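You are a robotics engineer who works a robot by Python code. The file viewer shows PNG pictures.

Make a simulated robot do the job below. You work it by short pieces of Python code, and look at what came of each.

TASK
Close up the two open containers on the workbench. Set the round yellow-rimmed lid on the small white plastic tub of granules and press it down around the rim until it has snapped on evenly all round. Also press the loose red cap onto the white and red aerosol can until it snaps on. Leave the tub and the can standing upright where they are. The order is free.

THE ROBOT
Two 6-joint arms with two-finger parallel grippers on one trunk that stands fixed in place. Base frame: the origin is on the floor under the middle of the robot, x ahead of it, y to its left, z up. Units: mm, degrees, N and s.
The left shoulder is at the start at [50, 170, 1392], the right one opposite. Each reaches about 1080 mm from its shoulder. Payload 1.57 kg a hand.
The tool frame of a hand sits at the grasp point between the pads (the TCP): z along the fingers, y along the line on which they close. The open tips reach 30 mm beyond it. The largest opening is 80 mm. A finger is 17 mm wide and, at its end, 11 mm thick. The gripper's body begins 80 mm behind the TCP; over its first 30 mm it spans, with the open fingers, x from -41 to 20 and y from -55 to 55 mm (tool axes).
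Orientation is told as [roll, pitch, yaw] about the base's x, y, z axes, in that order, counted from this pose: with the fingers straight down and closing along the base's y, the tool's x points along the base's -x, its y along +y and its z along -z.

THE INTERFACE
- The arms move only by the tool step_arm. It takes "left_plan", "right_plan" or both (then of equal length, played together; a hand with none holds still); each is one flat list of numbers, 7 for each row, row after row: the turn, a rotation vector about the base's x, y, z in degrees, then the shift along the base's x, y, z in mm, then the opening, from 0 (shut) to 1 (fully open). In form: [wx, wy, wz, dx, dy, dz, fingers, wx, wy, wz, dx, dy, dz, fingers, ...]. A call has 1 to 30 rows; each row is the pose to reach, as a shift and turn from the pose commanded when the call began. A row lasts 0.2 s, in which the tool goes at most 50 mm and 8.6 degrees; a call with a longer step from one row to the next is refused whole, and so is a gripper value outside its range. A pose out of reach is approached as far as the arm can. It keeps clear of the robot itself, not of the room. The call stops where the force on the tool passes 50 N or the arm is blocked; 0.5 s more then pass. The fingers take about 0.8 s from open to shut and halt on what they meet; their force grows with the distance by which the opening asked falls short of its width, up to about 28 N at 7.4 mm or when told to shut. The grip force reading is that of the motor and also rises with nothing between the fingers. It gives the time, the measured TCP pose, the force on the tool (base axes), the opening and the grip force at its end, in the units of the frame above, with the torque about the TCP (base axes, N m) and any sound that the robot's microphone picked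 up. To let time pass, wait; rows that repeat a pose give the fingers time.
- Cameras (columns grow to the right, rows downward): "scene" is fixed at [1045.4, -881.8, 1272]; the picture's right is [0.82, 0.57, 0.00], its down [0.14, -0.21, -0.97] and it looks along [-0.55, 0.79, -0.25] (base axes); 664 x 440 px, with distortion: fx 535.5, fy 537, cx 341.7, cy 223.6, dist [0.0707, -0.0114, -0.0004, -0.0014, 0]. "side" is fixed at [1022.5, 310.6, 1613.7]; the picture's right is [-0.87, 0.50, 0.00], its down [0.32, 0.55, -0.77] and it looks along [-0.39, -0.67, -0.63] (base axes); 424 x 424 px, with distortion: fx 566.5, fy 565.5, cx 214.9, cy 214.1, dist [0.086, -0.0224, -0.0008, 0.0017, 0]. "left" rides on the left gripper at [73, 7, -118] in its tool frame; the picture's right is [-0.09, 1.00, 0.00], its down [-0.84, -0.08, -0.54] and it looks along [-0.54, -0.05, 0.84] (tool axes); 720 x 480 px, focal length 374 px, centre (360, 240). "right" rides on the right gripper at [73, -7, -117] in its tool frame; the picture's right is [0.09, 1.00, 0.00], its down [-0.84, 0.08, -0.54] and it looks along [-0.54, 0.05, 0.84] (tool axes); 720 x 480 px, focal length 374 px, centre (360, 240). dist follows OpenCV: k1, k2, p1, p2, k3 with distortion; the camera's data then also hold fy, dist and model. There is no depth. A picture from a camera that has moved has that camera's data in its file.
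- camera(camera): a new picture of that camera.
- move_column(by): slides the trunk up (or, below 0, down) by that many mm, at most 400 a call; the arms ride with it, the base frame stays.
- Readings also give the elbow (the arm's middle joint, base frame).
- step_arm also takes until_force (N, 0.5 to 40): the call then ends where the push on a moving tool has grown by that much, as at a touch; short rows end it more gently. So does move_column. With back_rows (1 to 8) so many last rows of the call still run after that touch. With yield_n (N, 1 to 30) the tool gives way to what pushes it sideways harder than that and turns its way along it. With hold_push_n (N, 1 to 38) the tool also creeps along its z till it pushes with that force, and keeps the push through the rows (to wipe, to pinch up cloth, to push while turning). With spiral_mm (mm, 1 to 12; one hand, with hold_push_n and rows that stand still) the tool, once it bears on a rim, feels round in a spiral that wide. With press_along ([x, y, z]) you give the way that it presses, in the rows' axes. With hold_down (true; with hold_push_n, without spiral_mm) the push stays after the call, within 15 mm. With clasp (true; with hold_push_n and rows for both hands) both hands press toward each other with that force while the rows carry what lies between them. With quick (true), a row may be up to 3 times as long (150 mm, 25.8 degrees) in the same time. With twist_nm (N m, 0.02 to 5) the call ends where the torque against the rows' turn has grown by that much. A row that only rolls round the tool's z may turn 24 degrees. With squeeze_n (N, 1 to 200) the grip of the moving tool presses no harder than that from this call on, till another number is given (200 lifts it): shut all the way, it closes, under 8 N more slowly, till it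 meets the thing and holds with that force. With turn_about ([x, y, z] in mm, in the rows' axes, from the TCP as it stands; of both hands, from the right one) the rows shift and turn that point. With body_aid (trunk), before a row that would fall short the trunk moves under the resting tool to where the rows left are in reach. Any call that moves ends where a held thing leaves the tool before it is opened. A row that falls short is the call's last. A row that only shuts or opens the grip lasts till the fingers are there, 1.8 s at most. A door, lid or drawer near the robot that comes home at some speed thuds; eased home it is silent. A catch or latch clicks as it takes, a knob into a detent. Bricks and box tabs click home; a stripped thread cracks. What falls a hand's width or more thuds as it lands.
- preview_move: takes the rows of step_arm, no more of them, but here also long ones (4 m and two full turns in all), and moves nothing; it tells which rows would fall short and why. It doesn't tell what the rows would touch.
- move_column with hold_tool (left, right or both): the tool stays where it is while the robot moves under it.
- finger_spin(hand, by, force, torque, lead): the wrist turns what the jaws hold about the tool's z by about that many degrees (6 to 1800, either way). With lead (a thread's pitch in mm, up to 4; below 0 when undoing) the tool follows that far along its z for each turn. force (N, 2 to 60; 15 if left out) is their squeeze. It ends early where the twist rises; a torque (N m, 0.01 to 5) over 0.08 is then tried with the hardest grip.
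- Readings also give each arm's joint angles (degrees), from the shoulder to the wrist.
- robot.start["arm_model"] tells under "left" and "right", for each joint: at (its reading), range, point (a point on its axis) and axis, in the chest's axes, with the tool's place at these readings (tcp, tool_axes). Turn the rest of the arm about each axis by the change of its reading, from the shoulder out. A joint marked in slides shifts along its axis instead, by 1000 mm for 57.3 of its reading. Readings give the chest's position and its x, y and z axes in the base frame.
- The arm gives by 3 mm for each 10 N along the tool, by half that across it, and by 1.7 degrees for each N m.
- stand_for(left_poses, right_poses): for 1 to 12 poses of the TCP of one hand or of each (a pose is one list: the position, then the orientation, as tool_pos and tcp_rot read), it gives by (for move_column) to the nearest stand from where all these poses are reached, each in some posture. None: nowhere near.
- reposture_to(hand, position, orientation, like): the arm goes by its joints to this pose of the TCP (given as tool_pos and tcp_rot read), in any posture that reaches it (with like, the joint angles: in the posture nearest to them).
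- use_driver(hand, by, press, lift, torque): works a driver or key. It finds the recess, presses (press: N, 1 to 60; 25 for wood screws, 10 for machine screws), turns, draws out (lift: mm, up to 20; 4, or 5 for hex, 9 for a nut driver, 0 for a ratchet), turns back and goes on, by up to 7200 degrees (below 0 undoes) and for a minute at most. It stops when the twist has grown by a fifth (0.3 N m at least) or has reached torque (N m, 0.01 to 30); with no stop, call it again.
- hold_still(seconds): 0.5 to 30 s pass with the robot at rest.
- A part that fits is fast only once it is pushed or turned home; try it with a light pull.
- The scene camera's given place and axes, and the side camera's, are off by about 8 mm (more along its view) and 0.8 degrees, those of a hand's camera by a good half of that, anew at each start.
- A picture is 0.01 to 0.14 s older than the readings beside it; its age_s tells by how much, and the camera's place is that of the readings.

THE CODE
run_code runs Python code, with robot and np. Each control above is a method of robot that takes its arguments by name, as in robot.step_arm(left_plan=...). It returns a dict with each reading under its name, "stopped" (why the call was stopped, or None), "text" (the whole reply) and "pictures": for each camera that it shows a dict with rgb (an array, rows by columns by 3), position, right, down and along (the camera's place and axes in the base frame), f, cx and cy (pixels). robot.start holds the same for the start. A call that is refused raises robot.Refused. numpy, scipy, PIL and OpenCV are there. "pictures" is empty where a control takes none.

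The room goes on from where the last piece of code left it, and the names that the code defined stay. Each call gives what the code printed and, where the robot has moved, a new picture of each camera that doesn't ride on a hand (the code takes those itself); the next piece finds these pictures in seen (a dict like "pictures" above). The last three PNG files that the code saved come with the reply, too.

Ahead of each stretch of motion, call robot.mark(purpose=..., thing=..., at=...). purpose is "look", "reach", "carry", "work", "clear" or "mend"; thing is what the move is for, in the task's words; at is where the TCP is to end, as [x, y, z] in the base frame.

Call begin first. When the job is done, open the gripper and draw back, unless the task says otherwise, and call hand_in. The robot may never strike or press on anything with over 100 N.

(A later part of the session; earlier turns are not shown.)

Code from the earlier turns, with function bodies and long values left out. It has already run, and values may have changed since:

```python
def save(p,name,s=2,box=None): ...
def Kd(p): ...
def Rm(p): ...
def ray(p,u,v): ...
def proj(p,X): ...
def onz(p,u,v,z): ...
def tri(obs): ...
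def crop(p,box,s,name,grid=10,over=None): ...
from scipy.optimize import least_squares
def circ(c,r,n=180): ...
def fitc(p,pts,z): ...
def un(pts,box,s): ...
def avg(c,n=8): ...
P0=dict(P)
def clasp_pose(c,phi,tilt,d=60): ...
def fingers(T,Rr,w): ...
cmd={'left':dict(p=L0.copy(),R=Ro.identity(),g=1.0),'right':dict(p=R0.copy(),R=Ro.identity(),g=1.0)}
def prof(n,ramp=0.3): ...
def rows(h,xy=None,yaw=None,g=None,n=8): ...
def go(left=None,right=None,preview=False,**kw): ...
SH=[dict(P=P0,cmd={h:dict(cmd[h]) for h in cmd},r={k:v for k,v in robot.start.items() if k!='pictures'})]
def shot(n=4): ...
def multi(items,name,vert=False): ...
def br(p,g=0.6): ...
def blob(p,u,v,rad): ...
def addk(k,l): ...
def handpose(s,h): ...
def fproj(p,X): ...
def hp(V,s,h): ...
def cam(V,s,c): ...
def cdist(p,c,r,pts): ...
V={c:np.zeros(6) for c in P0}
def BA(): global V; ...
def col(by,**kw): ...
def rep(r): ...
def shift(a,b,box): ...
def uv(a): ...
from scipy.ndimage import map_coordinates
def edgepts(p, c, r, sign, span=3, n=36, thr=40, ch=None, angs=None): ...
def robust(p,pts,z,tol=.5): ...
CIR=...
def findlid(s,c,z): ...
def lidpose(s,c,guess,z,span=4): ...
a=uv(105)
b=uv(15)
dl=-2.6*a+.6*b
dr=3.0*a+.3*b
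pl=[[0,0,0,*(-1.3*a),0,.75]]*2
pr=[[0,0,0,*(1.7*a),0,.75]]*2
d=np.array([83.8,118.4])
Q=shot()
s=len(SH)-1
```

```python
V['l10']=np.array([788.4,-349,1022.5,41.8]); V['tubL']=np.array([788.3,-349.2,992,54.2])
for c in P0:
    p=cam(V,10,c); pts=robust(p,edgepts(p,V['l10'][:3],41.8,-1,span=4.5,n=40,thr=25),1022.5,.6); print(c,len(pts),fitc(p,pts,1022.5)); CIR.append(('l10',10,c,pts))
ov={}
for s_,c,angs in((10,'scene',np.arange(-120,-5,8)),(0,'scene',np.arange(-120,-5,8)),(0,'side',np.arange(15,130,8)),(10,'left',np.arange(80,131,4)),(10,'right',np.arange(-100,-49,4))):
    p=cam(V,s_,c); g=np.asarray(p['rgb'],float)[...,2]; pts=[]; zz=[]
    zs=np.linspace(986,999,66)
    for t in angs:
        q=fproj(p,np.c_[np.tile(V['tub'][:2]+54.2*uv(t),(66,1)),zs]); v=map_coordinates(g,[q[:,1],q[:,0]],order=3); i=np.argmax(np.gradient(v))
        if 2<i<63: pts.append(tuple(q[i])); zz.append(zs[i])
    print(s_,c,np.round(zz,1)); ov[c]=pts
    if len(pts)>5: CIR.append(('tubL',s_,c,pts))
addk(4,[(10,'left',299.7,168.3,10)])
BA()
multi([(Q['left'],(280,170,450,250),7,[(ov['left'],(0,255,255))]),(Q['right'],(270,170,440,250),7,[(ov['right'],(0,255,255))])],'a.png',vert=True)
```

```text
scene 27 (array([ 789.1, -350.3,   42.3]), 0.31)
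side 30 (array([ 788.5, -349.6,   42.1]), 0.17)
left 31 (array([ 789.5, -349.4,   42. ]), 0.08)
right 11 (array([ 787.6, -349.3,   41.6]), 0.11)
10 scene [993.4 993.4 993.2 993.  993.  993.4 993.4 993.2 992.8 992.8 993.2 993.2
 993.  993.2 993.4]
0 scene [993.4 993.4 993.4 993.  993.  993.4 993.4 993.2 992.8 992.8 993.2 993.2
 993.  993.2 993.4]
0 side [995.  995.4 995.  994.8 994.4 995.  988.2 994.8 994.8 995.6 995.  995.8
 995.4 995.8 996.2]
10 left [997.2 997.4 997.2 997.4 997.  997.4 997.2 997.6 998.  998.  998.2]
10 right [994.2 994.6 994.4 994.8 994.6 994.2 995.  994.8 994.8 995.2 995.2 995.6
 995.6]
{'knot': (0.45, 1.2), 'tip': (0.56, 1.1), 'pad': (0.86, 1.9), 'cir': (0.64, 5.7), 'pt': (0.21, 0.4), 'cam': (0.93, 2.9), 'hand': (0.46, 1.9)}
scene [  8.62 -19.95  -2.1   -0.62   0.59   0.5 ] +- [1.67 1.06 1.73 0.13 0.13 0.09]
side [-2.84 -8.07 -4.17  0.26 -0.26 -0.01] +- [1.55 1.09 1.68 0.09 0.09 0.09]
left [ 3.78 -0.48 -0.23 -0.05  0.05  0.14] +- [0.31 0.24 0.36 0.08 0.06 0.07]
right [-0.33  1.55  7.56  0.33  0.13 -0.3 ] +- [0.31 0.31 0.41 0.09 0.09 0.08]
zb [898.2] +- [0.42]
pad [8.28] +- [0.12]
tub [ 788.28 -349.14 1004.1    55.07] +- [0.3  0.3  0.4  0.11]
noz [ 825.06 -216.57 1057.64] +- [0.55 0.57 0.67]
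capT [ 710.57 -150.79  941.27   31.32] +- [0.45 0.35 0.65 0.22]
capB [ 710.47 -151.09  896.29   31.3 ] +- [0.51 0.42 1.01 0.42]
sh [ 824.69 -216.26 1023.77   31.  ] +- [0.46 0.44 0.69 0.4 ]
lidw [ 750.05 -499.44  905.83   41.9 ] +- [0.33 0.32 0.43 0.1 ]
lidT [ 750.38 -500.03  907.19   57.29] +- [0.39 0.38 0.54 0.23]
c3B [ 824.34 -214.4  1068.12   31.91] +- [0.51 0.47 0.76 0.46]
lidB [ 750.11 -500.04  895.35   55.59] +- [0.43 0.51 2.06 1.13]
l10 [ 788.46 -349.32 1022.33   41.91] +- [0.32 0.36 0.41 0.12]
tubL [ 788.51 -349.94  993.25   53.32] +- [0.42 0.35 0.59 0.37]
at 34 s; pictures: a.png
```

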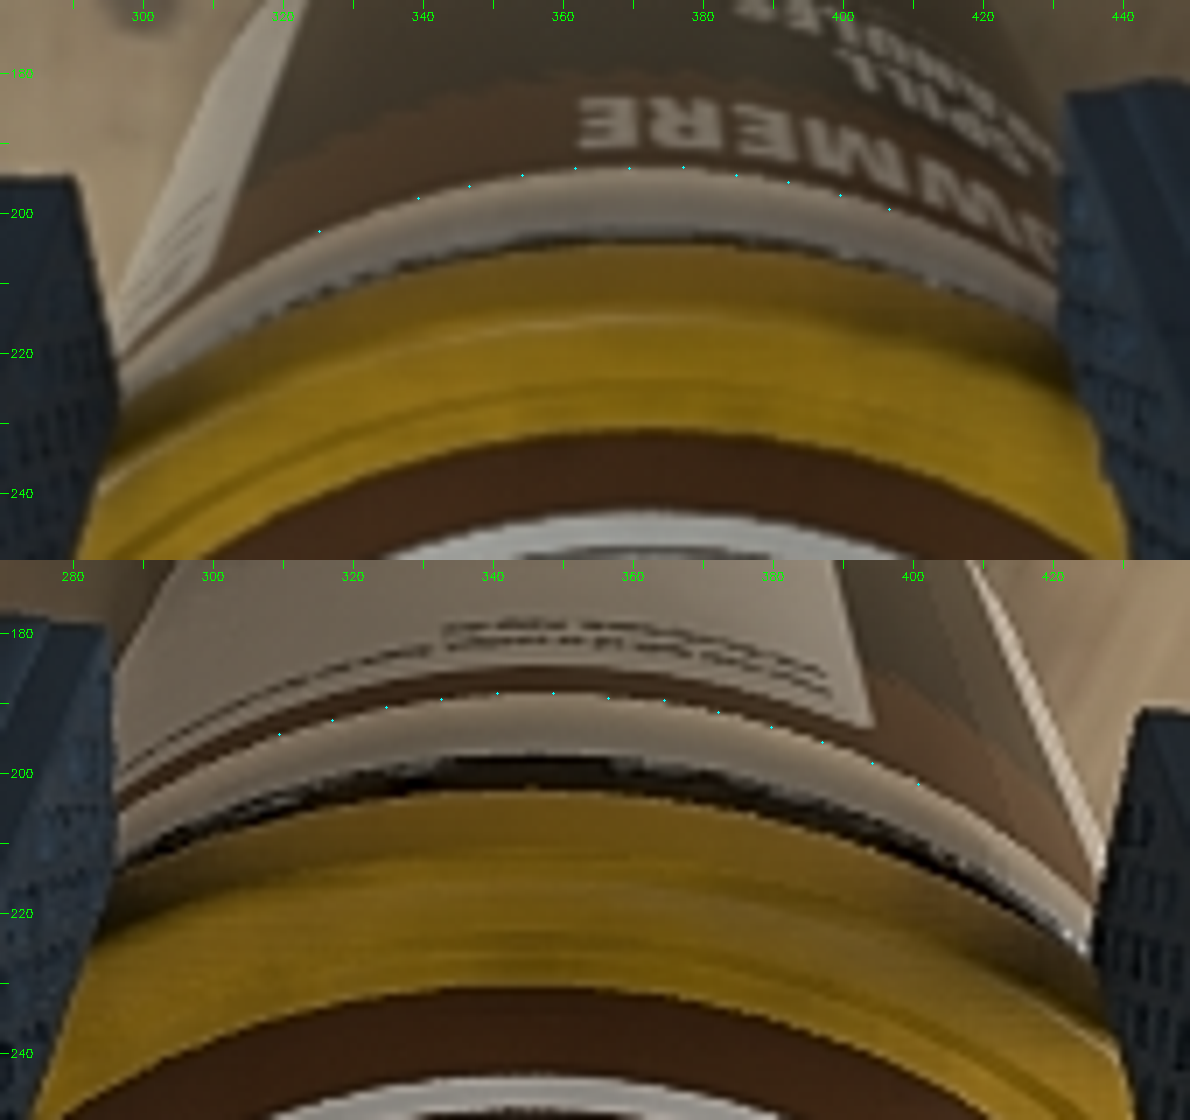

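```python
r=col(-16,until_force=4)
Q=shot(); s=len(SH)-1; print(s)
multi([(Q['left'],(220,100,520,420),2.4),(Q['right'],(200,100,500,420),2.4)],'a.png')
for c in('left','right','scene','side'):
    try: lidpose(s,c,(788.3,-349.2),1008)
    except Exception as e: print(c,repr(e))
multi([(Q['scene'],(365,265,495,385),6),(Q['side'],(85,190,185,290),6)],'b.png')
```

```text
t: 35.7; left_tool_pos: [772.3, -292.7, 1037.9]; left_tcp_rot: [-0.3, 0.6, -74.7]; left_contact_force: [0.2, 1.0, 1.3]; left_ft_torque: [0.06, 0.0, 0.03]; left_grip_width: 59.9; left_grasp_force: 0.9; left_joint angles: [-32.6, 0.0, 12.9, 13.4, -0.1, -90.4, -42.1]; right_tool_pos: [803.3, -405.3, 1035.6]; right_tcp_rot: [-0.2, 0.5, 104.8]; right_contact_force: [0.1, -0.2, 1.1]; right_ft_torque: [0.0, 0.01, 0.0]; right_grip_width: 58.7; right_grasp_force: 0.7; right_joint angles: [17.2, 0.0, 11.0, 11.0, -0.4, -89.4, -122.1]; trunk travel left (down, up): [-764.0, 206.0]; chest position: [2.9, -1.3, 1258.8]; stopped: the force on the tool changed by as much as was asked; the commanded pose is now the measured one
   cmd [ 774.2 -295.8 1038.6] [ 802.3 -401.9 1036.4] stopped: the force on the tool changed by as much as was asked; the commanded pose is now the measured one
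11
left n 32 at z [ 788.  -352.4   42.2] 0.17 free [ 787.7 -350.9 1009.7] in tool [-62.   -0.5  29.3] [-60.5  -0.4  27.6]
right n 22 at z [ 788.1 -345.2   42.5] 0.15 free [ 788.7 -347.4 1010.4] in tool [-62.2  -0.6  27.1] [-59.9  -0.6  24.7]
scene KeyError('scene_tool_pos')
side KeyError('side_tool_pos')
at 36 s; pictures: scene, side, a.png, b.png
```

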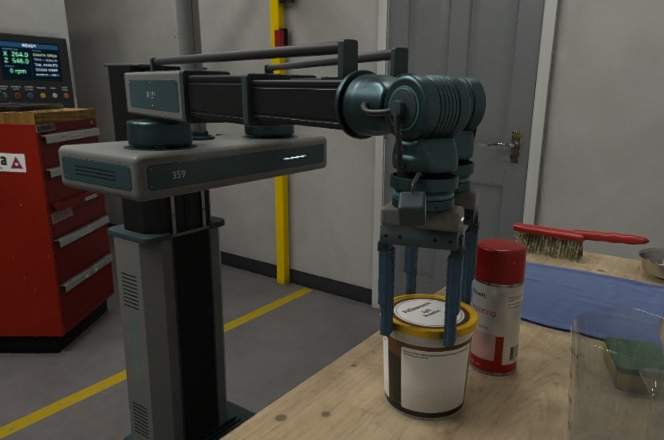

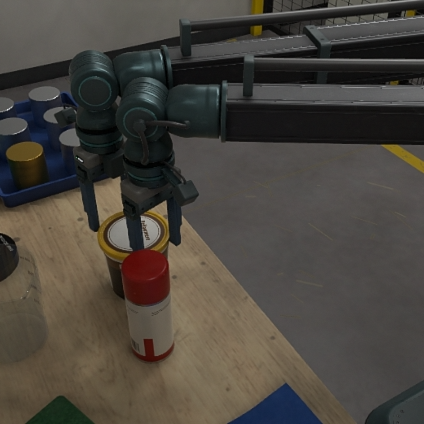

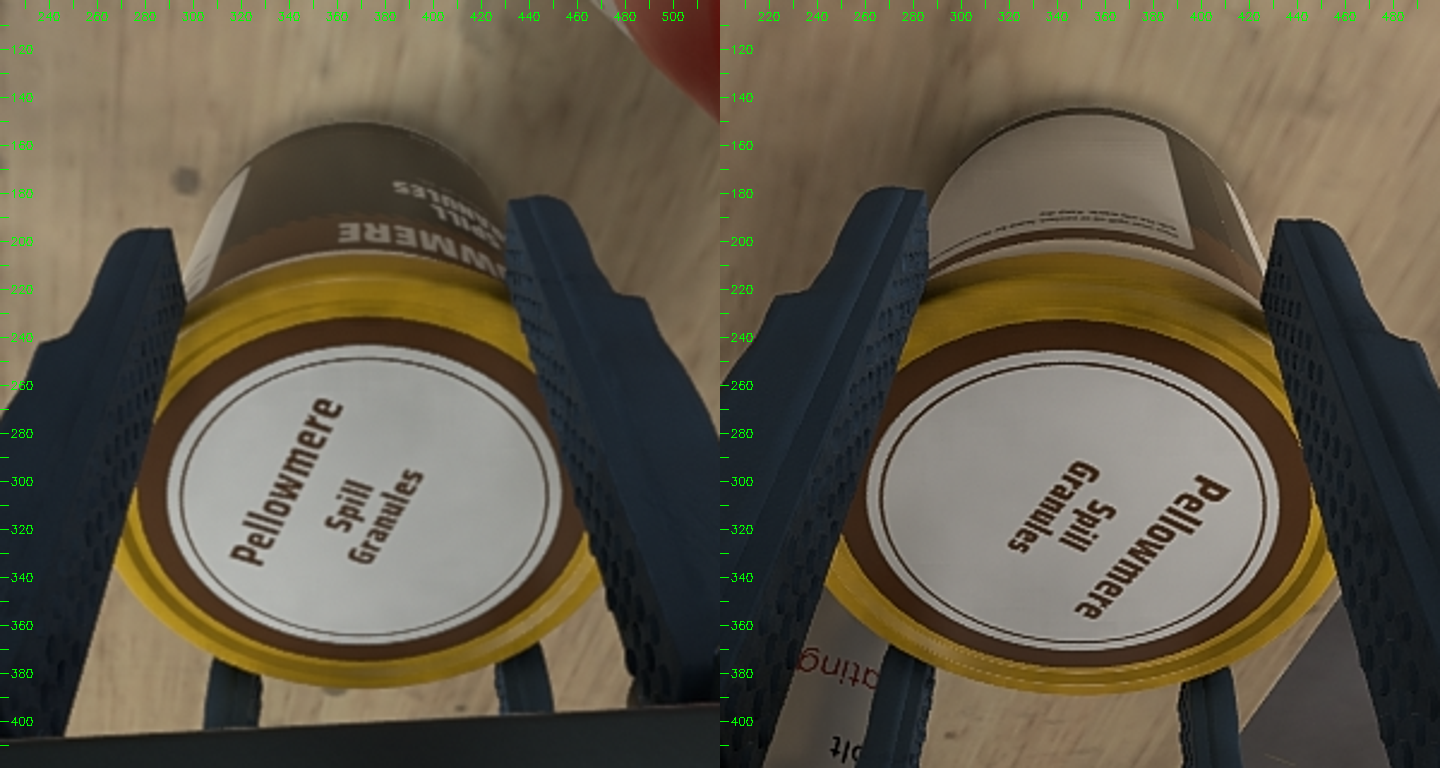

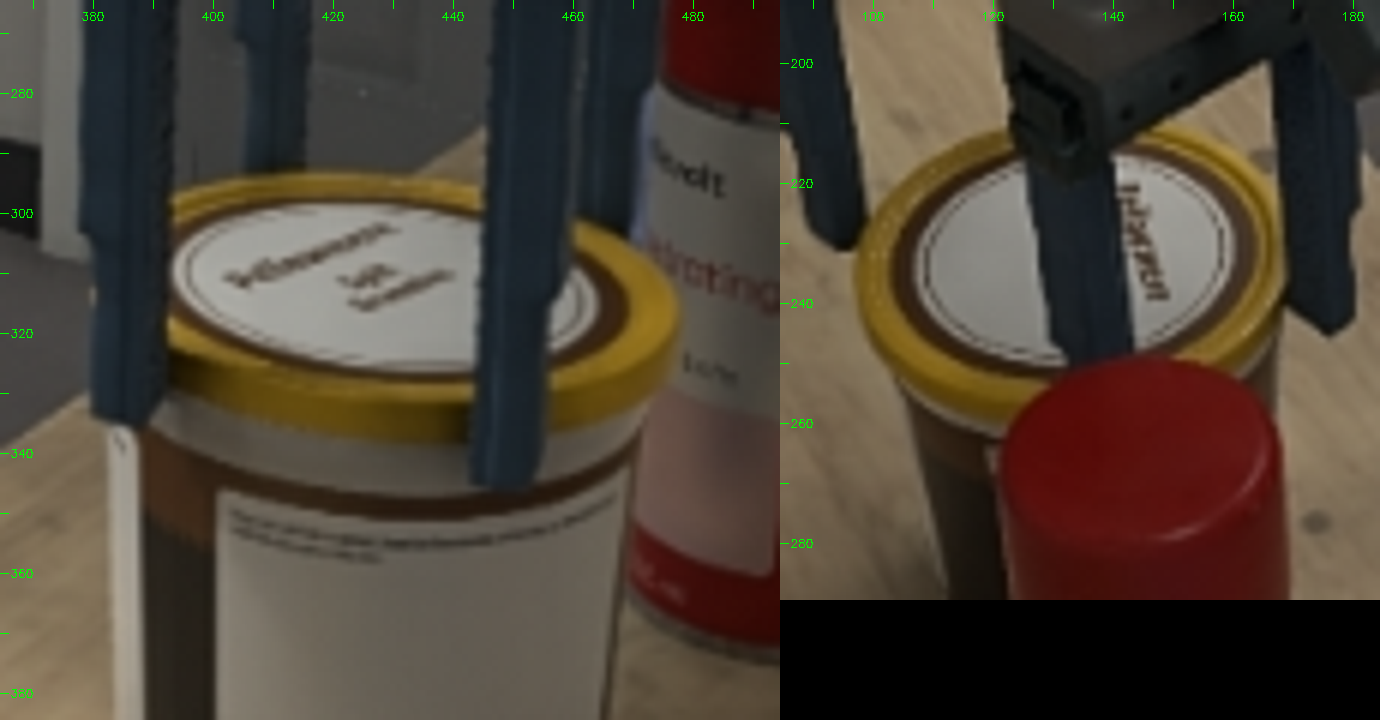

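```python
def cdist2(p,x,r,pts):
    C=circ(x[:3],r,120); C[:,2]+=np.radians(x[3])*(C[:,0]-x[0])+np.radians(x[4])*(C[:,1]-x[1])
    q=fproj(p,C); pts=np.array(pts); i=np.argmin(((pts[:,None]-q[None])**2).sum(2),1)
    t=q[(i+1)%120]-q[i-1]; t/=np.linalg.norm(t,axis=1)[:,None]; d=pts-q[i]; return d[:,0]*t[:,1]-d[:,1]*t[:,0]
def lidfixed(s,z,g=(788.6,-349.5),show=None):
    O={}
    for c in('scene','side'):
        p=cam(V,s,c); O[c]=(p,robust(p,edgepts(p,[*g,z],41.9,-1,span=4.5,n=72,thr=25),z,.7))
    so=least_squares(lambda x:np.concatenate([cdist2(p,x,42.1,pts) for p,pts in O.values()]),[*g,z,0,0],loss='soft_l1',f_scale=.2)
    print(s,[len(o[1]) for o in O.values()],'x y z slope_x slope_y',np.round(so.x,2),'rms',round(float(np.std(so.fun)),2)); return so.x
lidfixed(10,1022.3);lidfixed(11,1011.3)
print(shift(SH[10]['P']['scene'],SH[11]['P']['scene'],(388,355,462,410)))
```

```text
10 [54, 52] x y z slope_x slope_y [ 7.88500e+02 -3.49460e+02  1.02238e+03 -2.00000e-01  1.70000e-01] rms 0.15
11 [44, 50] x y z slope_x slope_y [ 7.89290e+02 -3.49220e+02  1.01276e+03 -2.50000e-01 -4.80000e-01] rms 0.14
(array([0.07, 0.04]), 0.998)
at 36 s; pictures: none, as the robot has not moved
```

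```python
np.set_printoptions(suppress=True)
TC=np.array([788.5,-349.4])
cmd['left']['p'][:2]=np.array([789.3,-349.2])+59.3*a+.5*b; cmd['right']['p'][:2]=np.array([789.3,-349.2])-59.3*a-.5*b
print(cmd['left']['p'],cmd['right']['p'])
for dd in(52,50,48,46,44):
    print(dd,end=' '); go(left=rows('left',TC+dd*a,g=.5,n=3),right=rows('right',TC-dd*a,g=.5,n=3),preview=True)
```

```text
[ 774.43499354 -291.79118898 1038.6       ] [ 804.16500646 -406.60881102 1036.4       ]
52 PREVIEW: every row is in reach
50 PREVIEW: every row is in reach
48 PREVIEW: every row is in reach
46 PREVIEW: every row is in reach
44 PREVIEW: every row is in reach
at 36 s; pictures: scene, side
```

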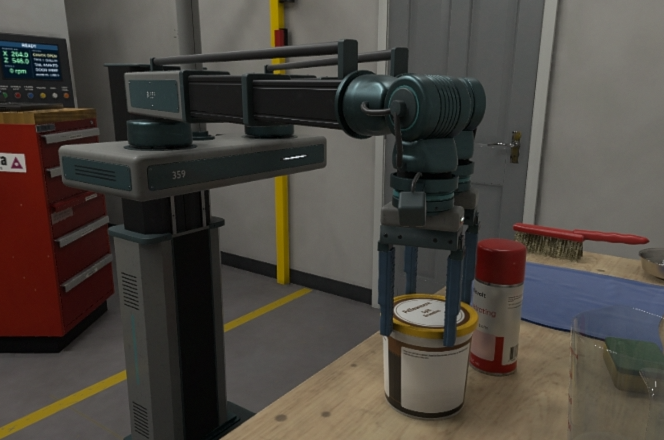

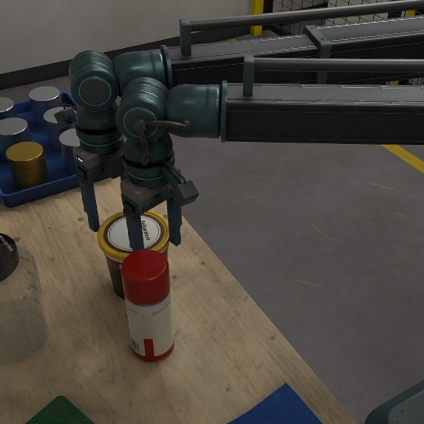

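```python
robot.mark(purpose='clear',thing='yellow-rimmed lid',at=[805.2,-410.5,1051])
r=go(left=[[0,0,0,*(2*a),0,.75],[0,0,0,*(4*a),0,.75]],right=[[0,0,0,*(-2*a),0,.75],[0,0,0,*(-4*a),0,.75]])
r=col(14)
Q=shot(); s=len(SH)-1
x=lidfixed(s,1012.5)
multi([(Q['left'],(220,100,520,420),2.4),(Q['right'],(200,100,500,420),2.4)],'a.png')
multi([(Q['scene'],(365,265,495,385),6),(Q['side'],(85,190,185,290),6)],'b.png')
```

```text
t: 36.4; left_tool_pos: [771.8, -289.2, 1036.4]; left_tcp_rot: [-0.3, 0.5, -74.7]; left_contact_force: [0.3, -0.4, 0.7]; left_ft_torque: [-0.02, 0.01, -0.02]; left_grip_width: 60.0; left_grasp_force: 0.1; left_joint angles: [-32.4, 0.0, 12.8, 13.3, -0.1, -90.3, -42.3]; right_tool_pos: [802.9, -408.2, 1036.0]; right_tcp_rot: [-0.3, 0.4, 104.8]; right_contact_force: [-0.1, 0.3, 0.3]; right_ft_torque: [-0.01, 0.01, 0.02]; right_grip_width: 58.7; right_grasp_force: 0.0; right_joint angles: [17.5, 0.0, 11.1, 11.1, -0.3, -89.5, -122.4]; trunk travel left (down, up): [-764.0, 206.0]; chest position: [3.0, -1.4, 1258.9]
   cmd [ 773.4 -287.9 1038.6] [ 805.2 -410.5 1036.4] stopped: None
t: 37.3; left_tool_pos: [772.3, -288.4, 1050.3]; left_tcp_rot: [-0.3, 0.5, -74.7]; left_contact_force: [-0.7, -0.2, -0.4]; left_ft_torque: [0.0, 0.01, -0.02]; left_grip_width: 60.0; left_grasp_force: 0.0; left_joint angles: [-32.4, 0.0, 12.8, 13.3, -0.1, -90.4, -42.3]; right_tool_pos: [802.7, -410.0, 1050.0]; right_tcp_rot: [-0.3, 0.4, 104.8]; right_contact_force: [1.0, 0.4, -0.6]; right_ft_torque: [0.01, -0.03, -0.01]; right_grip_width: 58.7; right_grasp_force: 0.1; right_joint angles: [17.5, 0.0, 11.1, 11.1, -0.3, -89.5, -122.4]; trunk travel left (down, up): [-778.0, 192.0]; chest position: [2.7, -1.5, 1273.4]
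   cmd [ 773.4 -287.9 1052.6] [ 805.2 -410.5 1050.4] stopped: None
12 [28, 31] x y z slope_x slope_y [ 788.84 -348.72 1011.27   -0.61   -1.92] rms 0.33
at 37 s; pictures: scene, side, a.png, b.png
```

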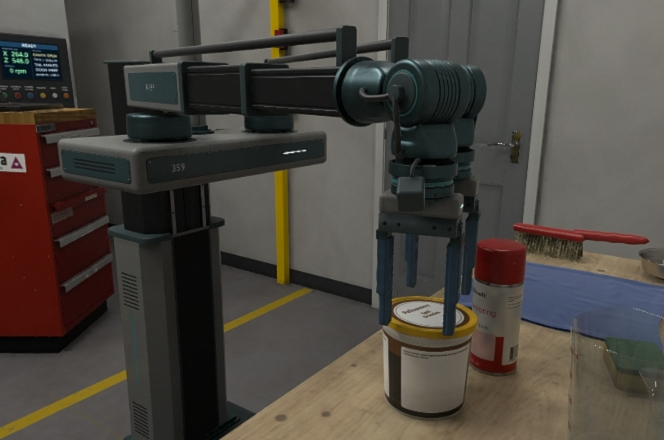

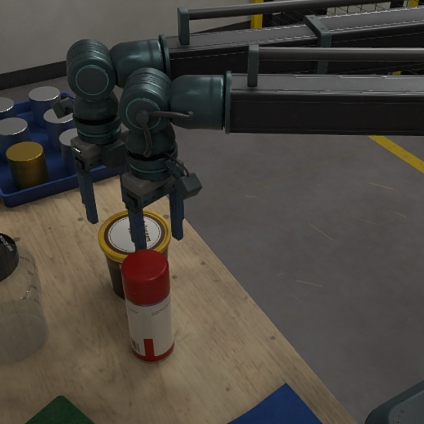

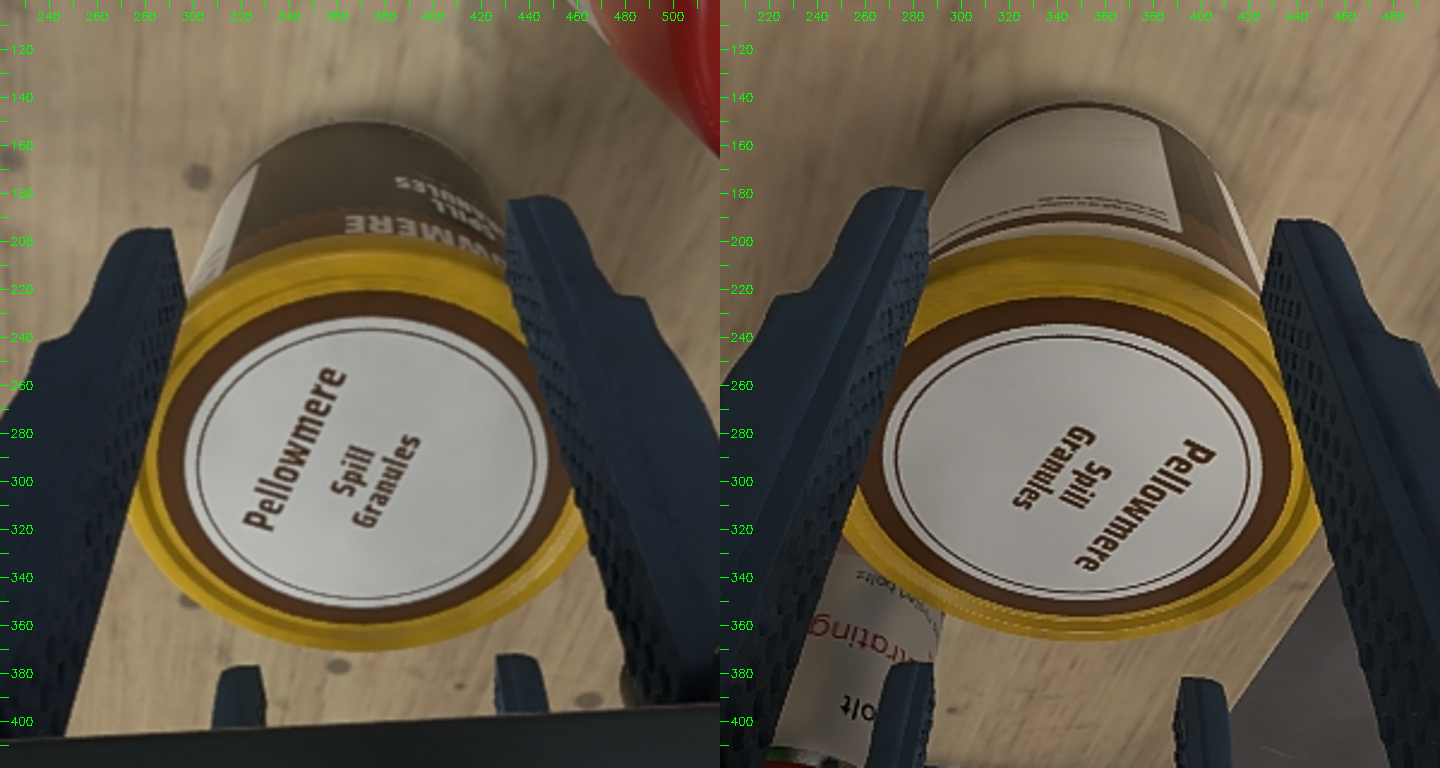

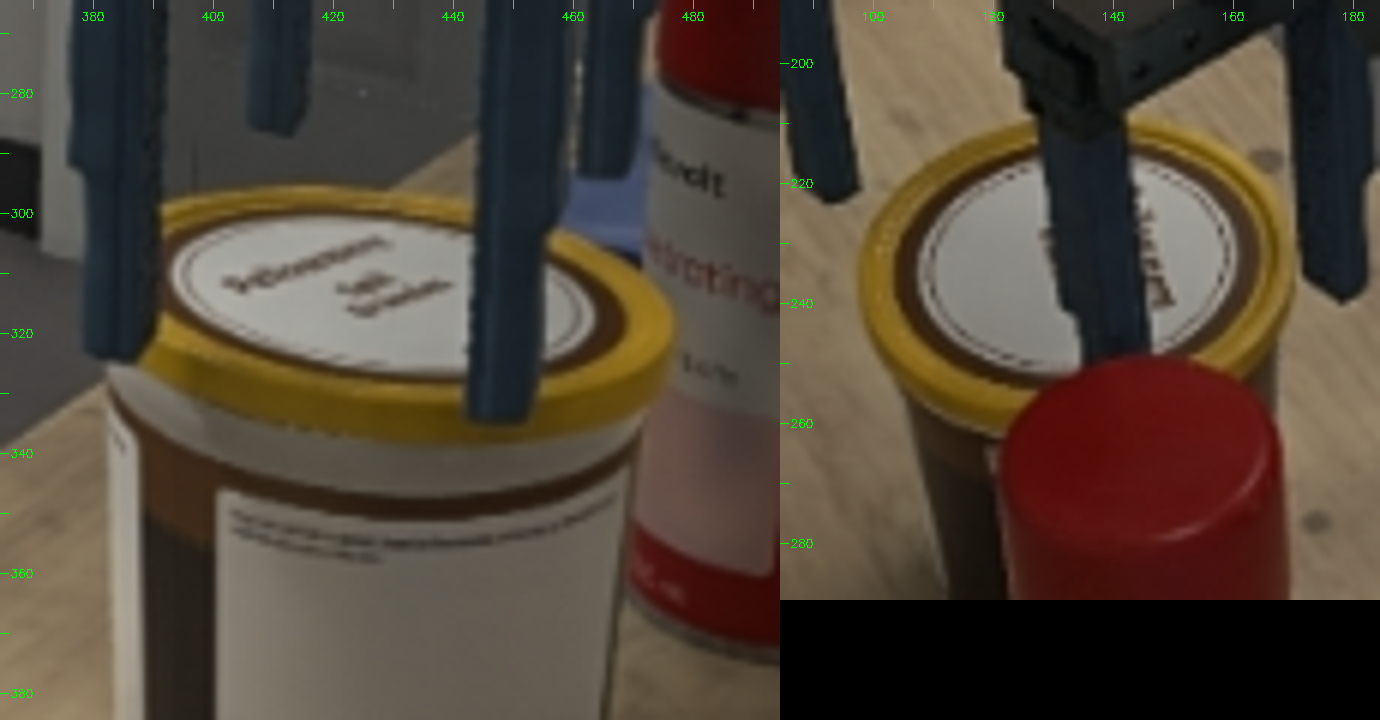

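```python
def ring(x,r,t): 
    dx=r*np.cos(t);dy=r*np.sin(t); return np.c_[x[0]+dx,x[1]+dy,x[2]+np.radians(x[3])*dx+np.radians(x[4])*dy]
def edge2(p,x,r=41.9,span=2.5,n=72,thr=30):
    g=np.asarray(p['rgb'],float).mean(2); A=np.asarray(p['rgb'],float); out=[]; rs=np.linspace(r-span,r+span,41)
    for t in np.linspace(0,2*np.pi,n,endpoint=False):
        q=fproj(p,ring(x,rs,t)); v=map_coordinates(g,[q[:,1],q[:,0]],order=3); d=-np.gradient(v); i=np.argmax(d)
        o=fproj(p,ring(x,np.array([r+3.]),t))[0]; c=A[int(round(o[1])),int(round(o[0]))]
        if 2<i<38 and v[:i].max()-v[i:].min()>thr and c[0]>c[2]+8: out.append(tuple(q[i]))
    return out
def lidfit(s,x0,cams=('scene','side')):
    x=np.array(x0,float)
    for sp in(4,2.5,2.5):
        O=[(cam(V,s,c),edge2(cam(V,s,c),x,span=sp)) for c in cams]; O=[o for o in O if len(o[1])>3]
        so=least_squares(lambda x:np.concatenate([cdist2(p,x,42.1 if 'dist' in p else 41.8,pts) for p,pts in O]),x,loss='cauchy',f_scale=.25); x=so.x
    print(s,cams,[len(o[1]) for o in O],'x y z slope_x slope_y',np.round(x,2),'med',round(float(np.median(abs(so.fun))),2)); return x
for s_,z in((10,1022.3),(11,1012.7),(12,1011)):
    for cs in(('scene','side'),('left','right')): lidfit(s_,[788.7,-349,z,0,-1.5*(s_==12)],cs)
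multi([(br(SH[i]['P']['scene'],.7),(375,285,485,355),9) for i in(11,12)],'a.png',vert=True)
```

```text
10 ('scene', 'side') [52, 60] x y z slope_x slope_y [ 788.46 -349.52 1022.37   -0.25    0.2 ] med 0.1
10 ('left', 'right') [66, 66] x y z slope_x slope_y [ 788.48 -349.29 1022.42   -0.1    -0.19] med 0.12
11 ('scene', 'side') [51, 60] x y z slope_x slope_y [ 789.24 -349.27 1012.79   -0.35   -0.59] med 0.11
11 ('left', 'right') [65, 50] x y z slope_x slope_y [ 787.07 -349.42 1013.24    0.09   -1.23] med 0.33
12 ('scene', 'side') [60, 60] x y z slope_x slope_y [ 788.66 -348.9  1010.84   -0.7    -2.91] med 0.11
12 ('left', 'right') [67, 64] x y z slope_x slope_y [ 788.63 -348.98 1009.84   -0.41   -3.09] med 0.2
at 37 s; pictures: a.png
```

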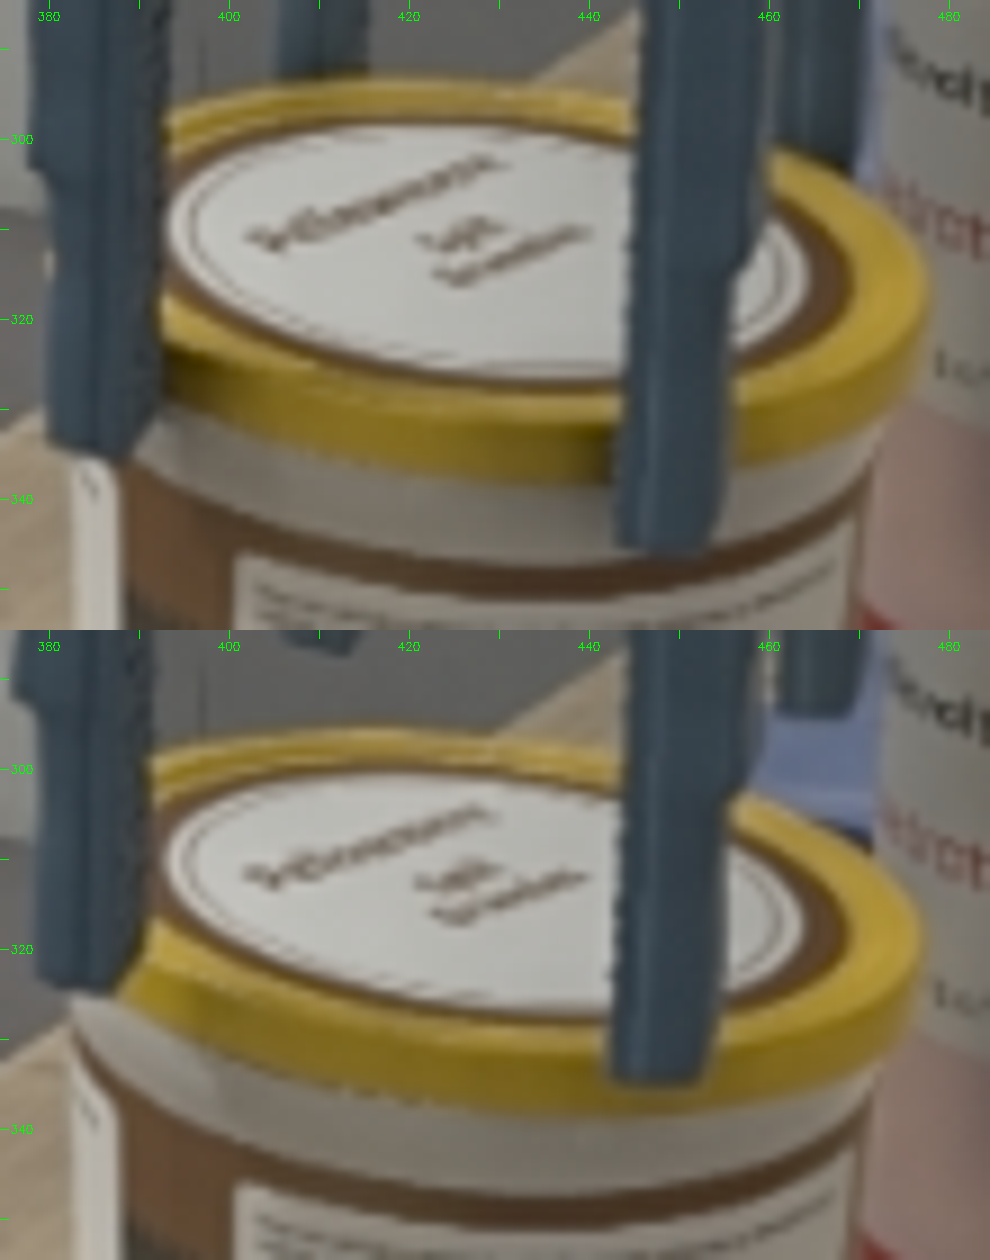

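```python
cmd['left']['p'][:2]=[772.6,-288.4]; cmd['right']['p'][:2]=[803.4,-409.5]
robot.mark(purpose='work',thing='yellow-rimmed lid',at=[*(TC-47*a),1038])
r=go(left=rows('left',TC+47*a,g=.53,n=4),right=rows('right',TC-46*a,g=.53,n=4))
r=col(-7,until_force=5)
Q=shot(); s=len(SH)-1
x=lidfit(s,[788.7,-349,1010,0,-2])
multi([(Q['left'],(220,100,520,420),2.4),(Q['right'],(200,100,500,420),2.4)],'a.png')
multi([(Q['scene'],(365,265,495,385),6),(Q['side'],(85,190,185,290),6)],'b.png')
```

```text
t: 38.5; left_tool_pos: [775.3, -305.4, 1050.7]; left_tcp_rot: [-0.3, 0.5, -74.8]; left_contact_force: [0.6, -0.1, -0.1]; left_ft_torque: [0.0, 0.0, 0.05]; left_grip_width: 41.8; left_grasp_force: 0.1; left_joint angles: [-33.2, 0.0, 13.1, 13.6, 0.0, -90.3, -41.6]; right_tool_pos: [799.1, -394.8, 1049.8]; right_tcp_rot: [-0.1, 0.5, 104.6]; right_contact_force: [-1.1, 0.2, 0.0]; right_ft_torque: [-0.04, 0.01, 0.01]; right_grip_width: 42.0; right_grasp_force: 0.0; right_joint angles: [16.5, 0.0, 10.8, 10.8, -0.4, -89.4, -121.4]; trunk travel left (down, up): [-778.0, 192.0]; chest position: [2.6, -1.5, 1273.6]
   cmd [ 776.3 -304.  1052.6] [ 800.4 -393.8 1050.4] stopped: None
t: 39.6; left_tool_pos: [777.2, -303.6, 1047.0]; left_tcp_rot: [-0.3, 0.3, -74.8]; left_contact_force: [-0.1, -0.8, -0.2]; left_ft_torque: [-0.02, -0.02, -0.02]; left_grip_width: 41.8; left_grasp_force: 0.1; left_joint angles: [-33.2, 0.0, 13.1, 13.6, 0.0, -90.3, -41.6]; right_tool_pos: [802.0, -393.2, 1045.7]; right_tcp_rot: [-0.1, 0.6, 105.0]; right_contact_force: [0.5, -0.1, 2.5]; right_ft_torque: [0.01, 0.07, 0.05]; right_grip_width: 42.0; right_grasp_force: 0.0; right_joint angles: [16.5, 0.0, 10.9, 10.9, -0.4, -89.6, -121.3]; trunk travel left (down, up): [-774.0, 196.0]; chest position: [1.1, -1.6, 1267.6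]; stopped: the force on the tool changed by as much as was asked; the commanded pose is now the measured one
   cmd [ 776.3 -304.  1048.6] [ 800.4 -393.8 1046.4] stopped: the force on the tool changed by as much as was asked; the commanded pose is now the measured one
13 ('scene', 'side') [42, 51] x y z slope_x slope_y [ 788.85 -348.95 1012.47   -0.3     0.3 ] med 0.11
at 40 s; pictures: scene, side, a.png, b.png
```

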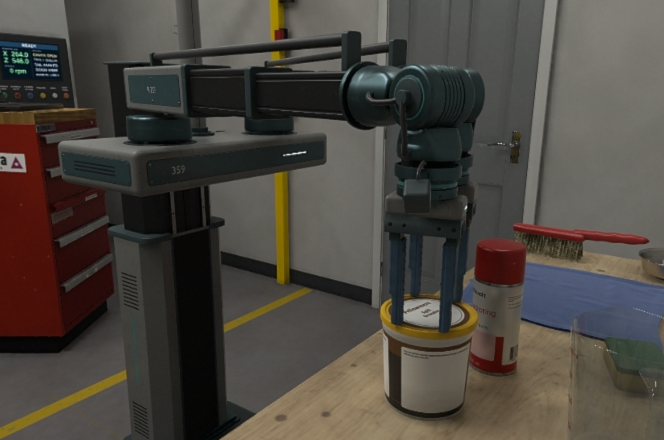

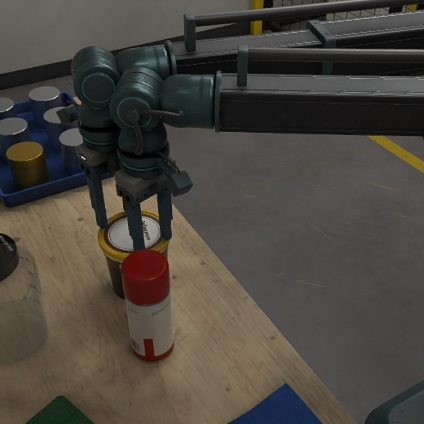

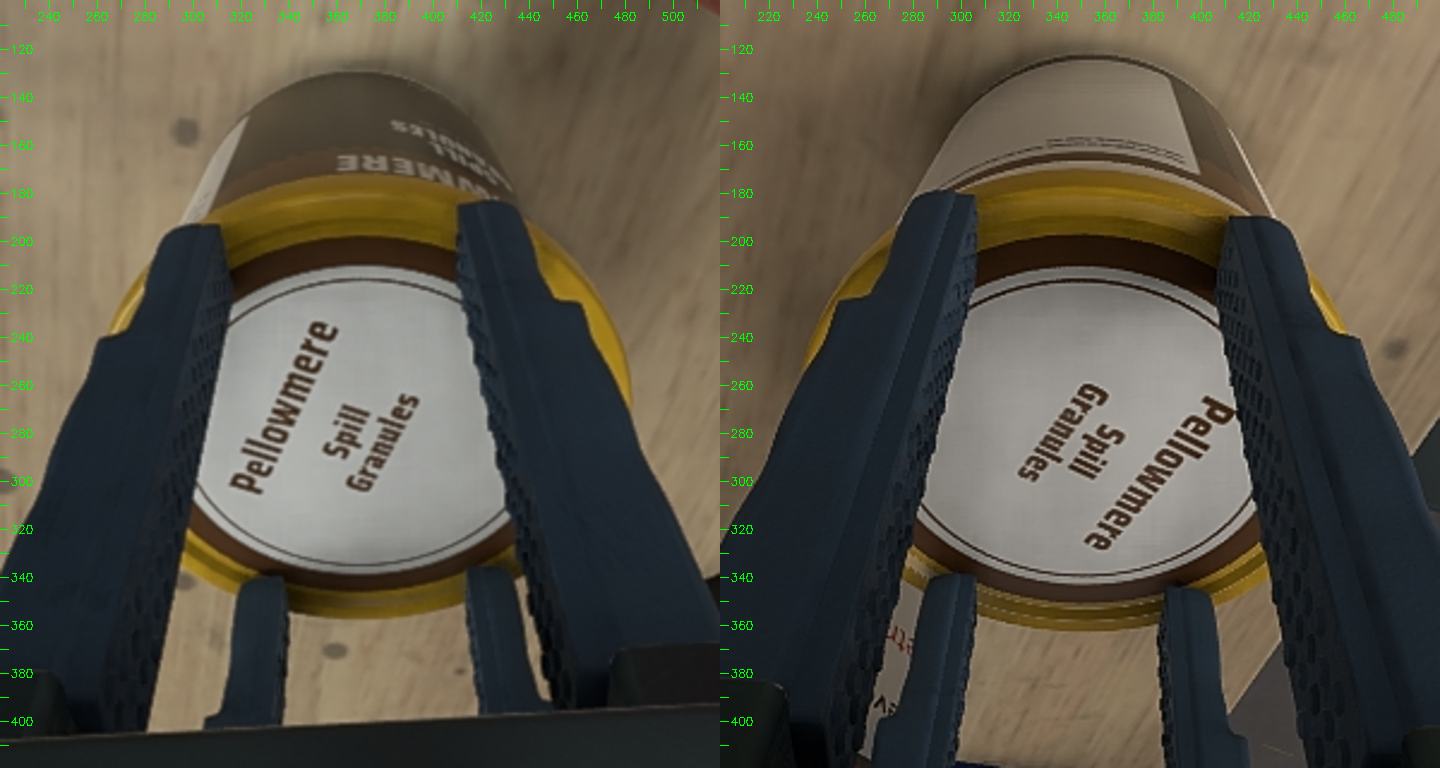

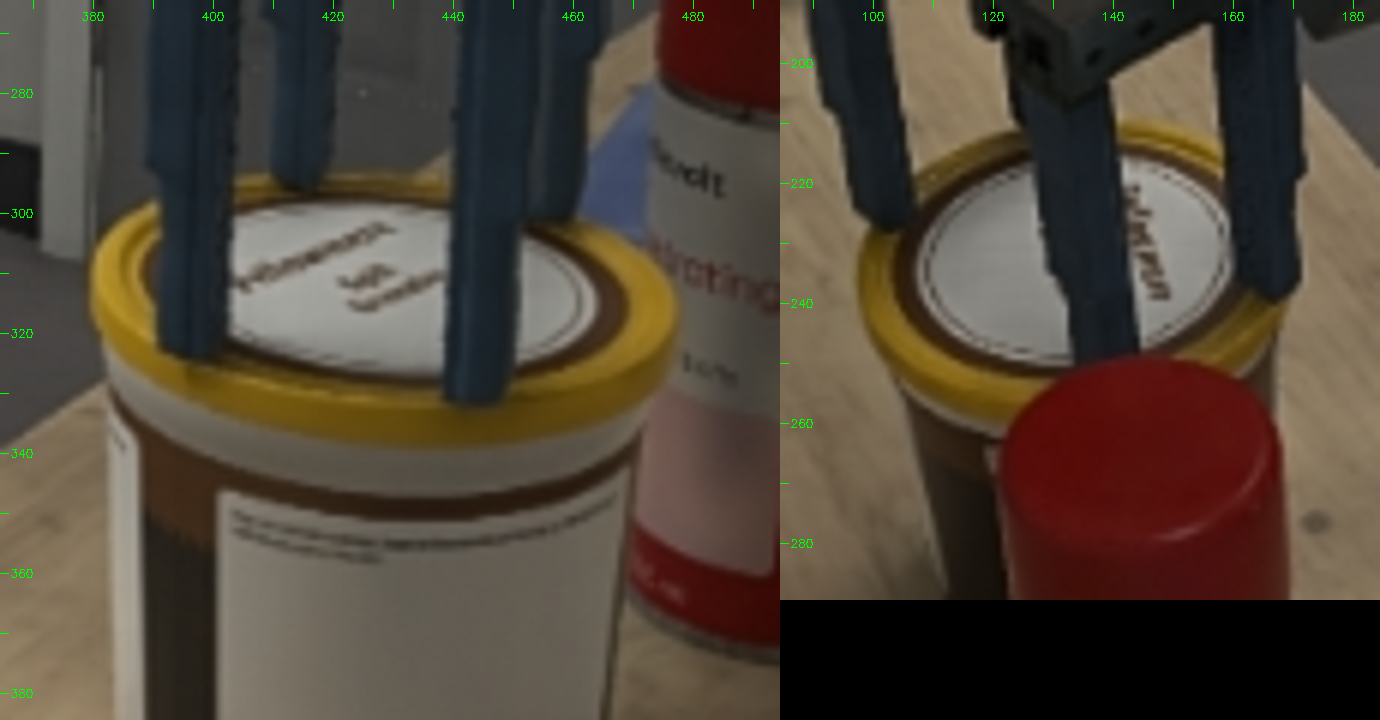

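```python
dn=1.6*uv(-118)
r=go(right=[[0,0,0,*(dn*k),0,.53] for k in(.5,1,1)])
Q=shot(); s=len(SH)-1
x=lidfit(s,[788.7,-349,1010,0,0])
multi([(Q['left'],(220,100,520,420),2.4),(Q['right'],(200,100,500,420),2.4)],'a.png')
multi([(Q['scene'],(365,265,495,385),6),(Q['side'],(85,190,185,290),6)],'b.png')
print(shift(SH[10]['P']['scene'],Q['scene'],(388,355,462,410)))
```

```text
t: 40.3; left_tool_pos: [777.1, -303.6, 1047.1]; left_tcp_rot: [-0.3, 0.3, -74.8]; left_contact_force: [0.6, 0.4, 0.6]; left_ft_torque: [0.0, 0.04, -0.04]; left_grip_width: 41.8; left_grasp_force: 0.0; left_joint angles: [-33.2, 0.0, 13.1, 13.6, 0.0, -90.3, -41.6]; right_tool_pos: [801.7, -393.5, 1045.7]; right_tcp_rot: [-0.1, 0.5, 104.8]; right_contact_force: [1.6, 0.6, 2.8]; right_ft_torque: [0.01, -0.01, -0.04]; right_grip_width: 42.0; right_grasp_force: 0.0; right_joint angles: [16.5, 0.0, 10.9, 10.9, -0.3, -89.5, -121.4]; trunk travel left (down, up): [-774.0, 196.0]; chest position: [1.2, -1.5, 1267.7]
   cmd [ 776.3 -304.  1048.6] [ 799.7 -395.2 1046.4] stopped: None
14 ('scene', 'side') [43, 50] x y z slope_x slope_y [ 788.69 -349.   1012.51   -0.2     0.3 ] med 0.09
(array([0.17, 0.08]), 0.998)
at 40 s; pictures: scene, side, a.png, b.png
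```

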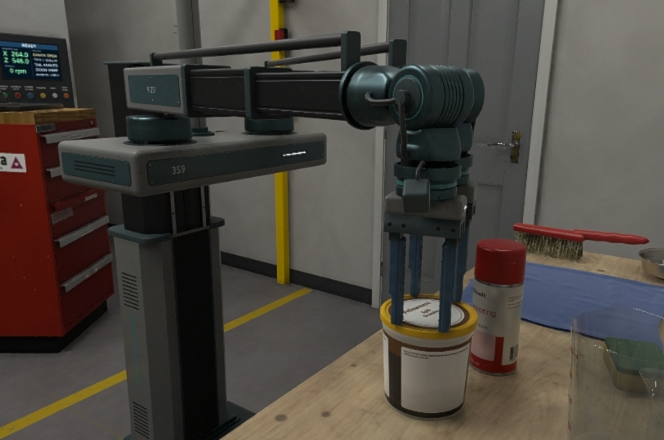

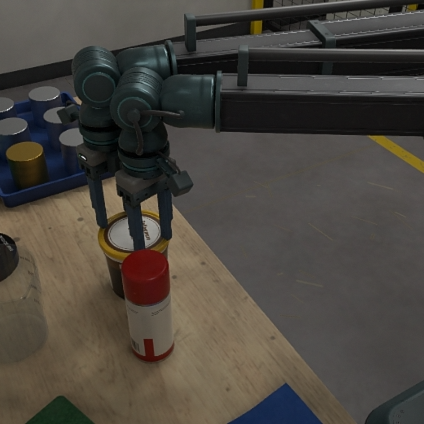

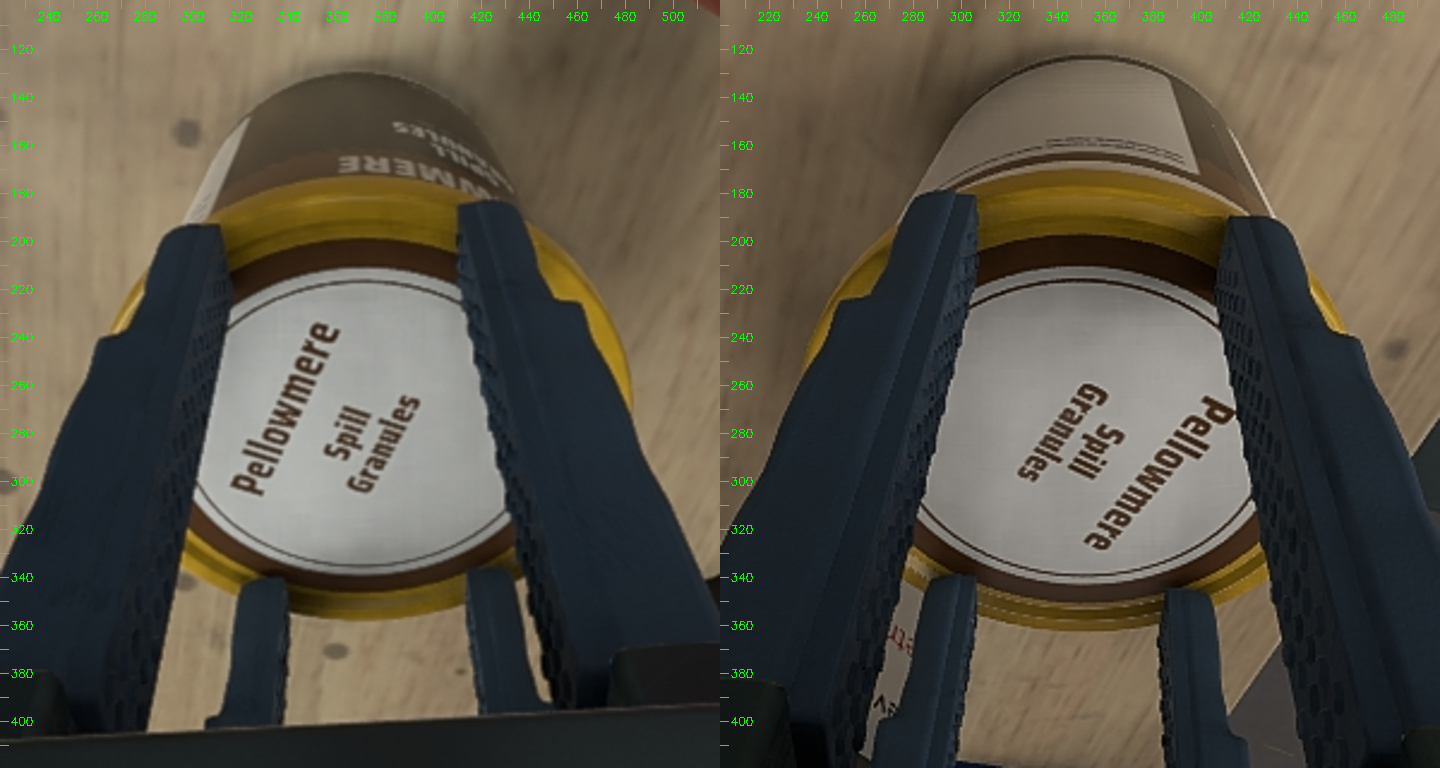

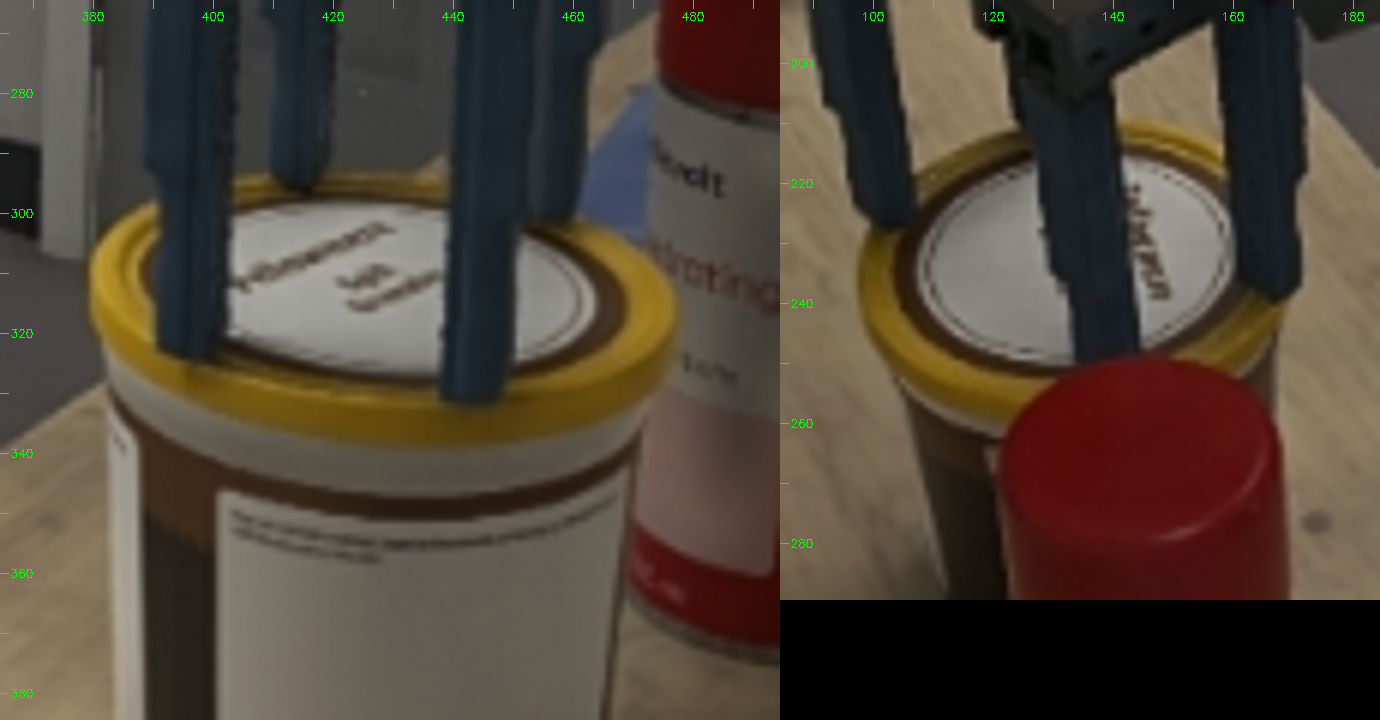

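```python
r=col(1.0)
Q=shot(); s=len(SH)-1
x=lidfit(s,[788.7,-349,1010,0,0])
multi([(Q['left'],(220,100,520,420),2.4),(Q['right'],(200,100,500,420),2.4)],'a.png')
multi([(Q['scene'],(365,265,495,385),6),(Q['side'],(85,190,185,290),6)],'b.png')
print(shift(SH[10]['P']['scene'],Q['scene'],(388,355,462,410)))
```

```text
t: 41.0; left_tool_pos: [777.5, -304.0, 1047.5]; left_tcp_rot: [-0.3, 0.3, -74.8]; left_contact_force: [0.1, 0.1, -0.3]; left_ft_torque: [0.0, -0.01, -0.03]; left_grip_width: 41.8; left_grasp_force: 0.1; left_joint angles: [-33.2, 0.0, 13.1, 13.6, 0.0, -90.3, -41.6]; right_tool_pos: [799.7, -394.8, 1048.4]; right_tcp_rot: [-0.2, 0.5, 104.8]; right_contact_force: [1.0, 0.6, 0.1]; right_ft_torque: [-0.01, 0.0, 0.0]; right_grip_width: 42.4; right_grasp_force: 0.0; right_joint angles: [16.6, 0.0, 10.9, 10.9, -0.4, -89.5, -121.4]; trunk travel left (down, up): [-775.0, 195.0]; chest position: [2.9, -2.1, 1268.4]
   cmd [ 776.3 -304.  1049.6] [ 799.7 -395.2 1047.4] stopped: None
15 ('scene', 'side') [43, 50] x y z slope_x slope_y [ 788.29 -349.56 1010.24    0.44   -2.4 ] med 0.09
(array([0.16, 0.08]), 0.998)
at 41 s; pictures: scene, side, a.png, b.png
```

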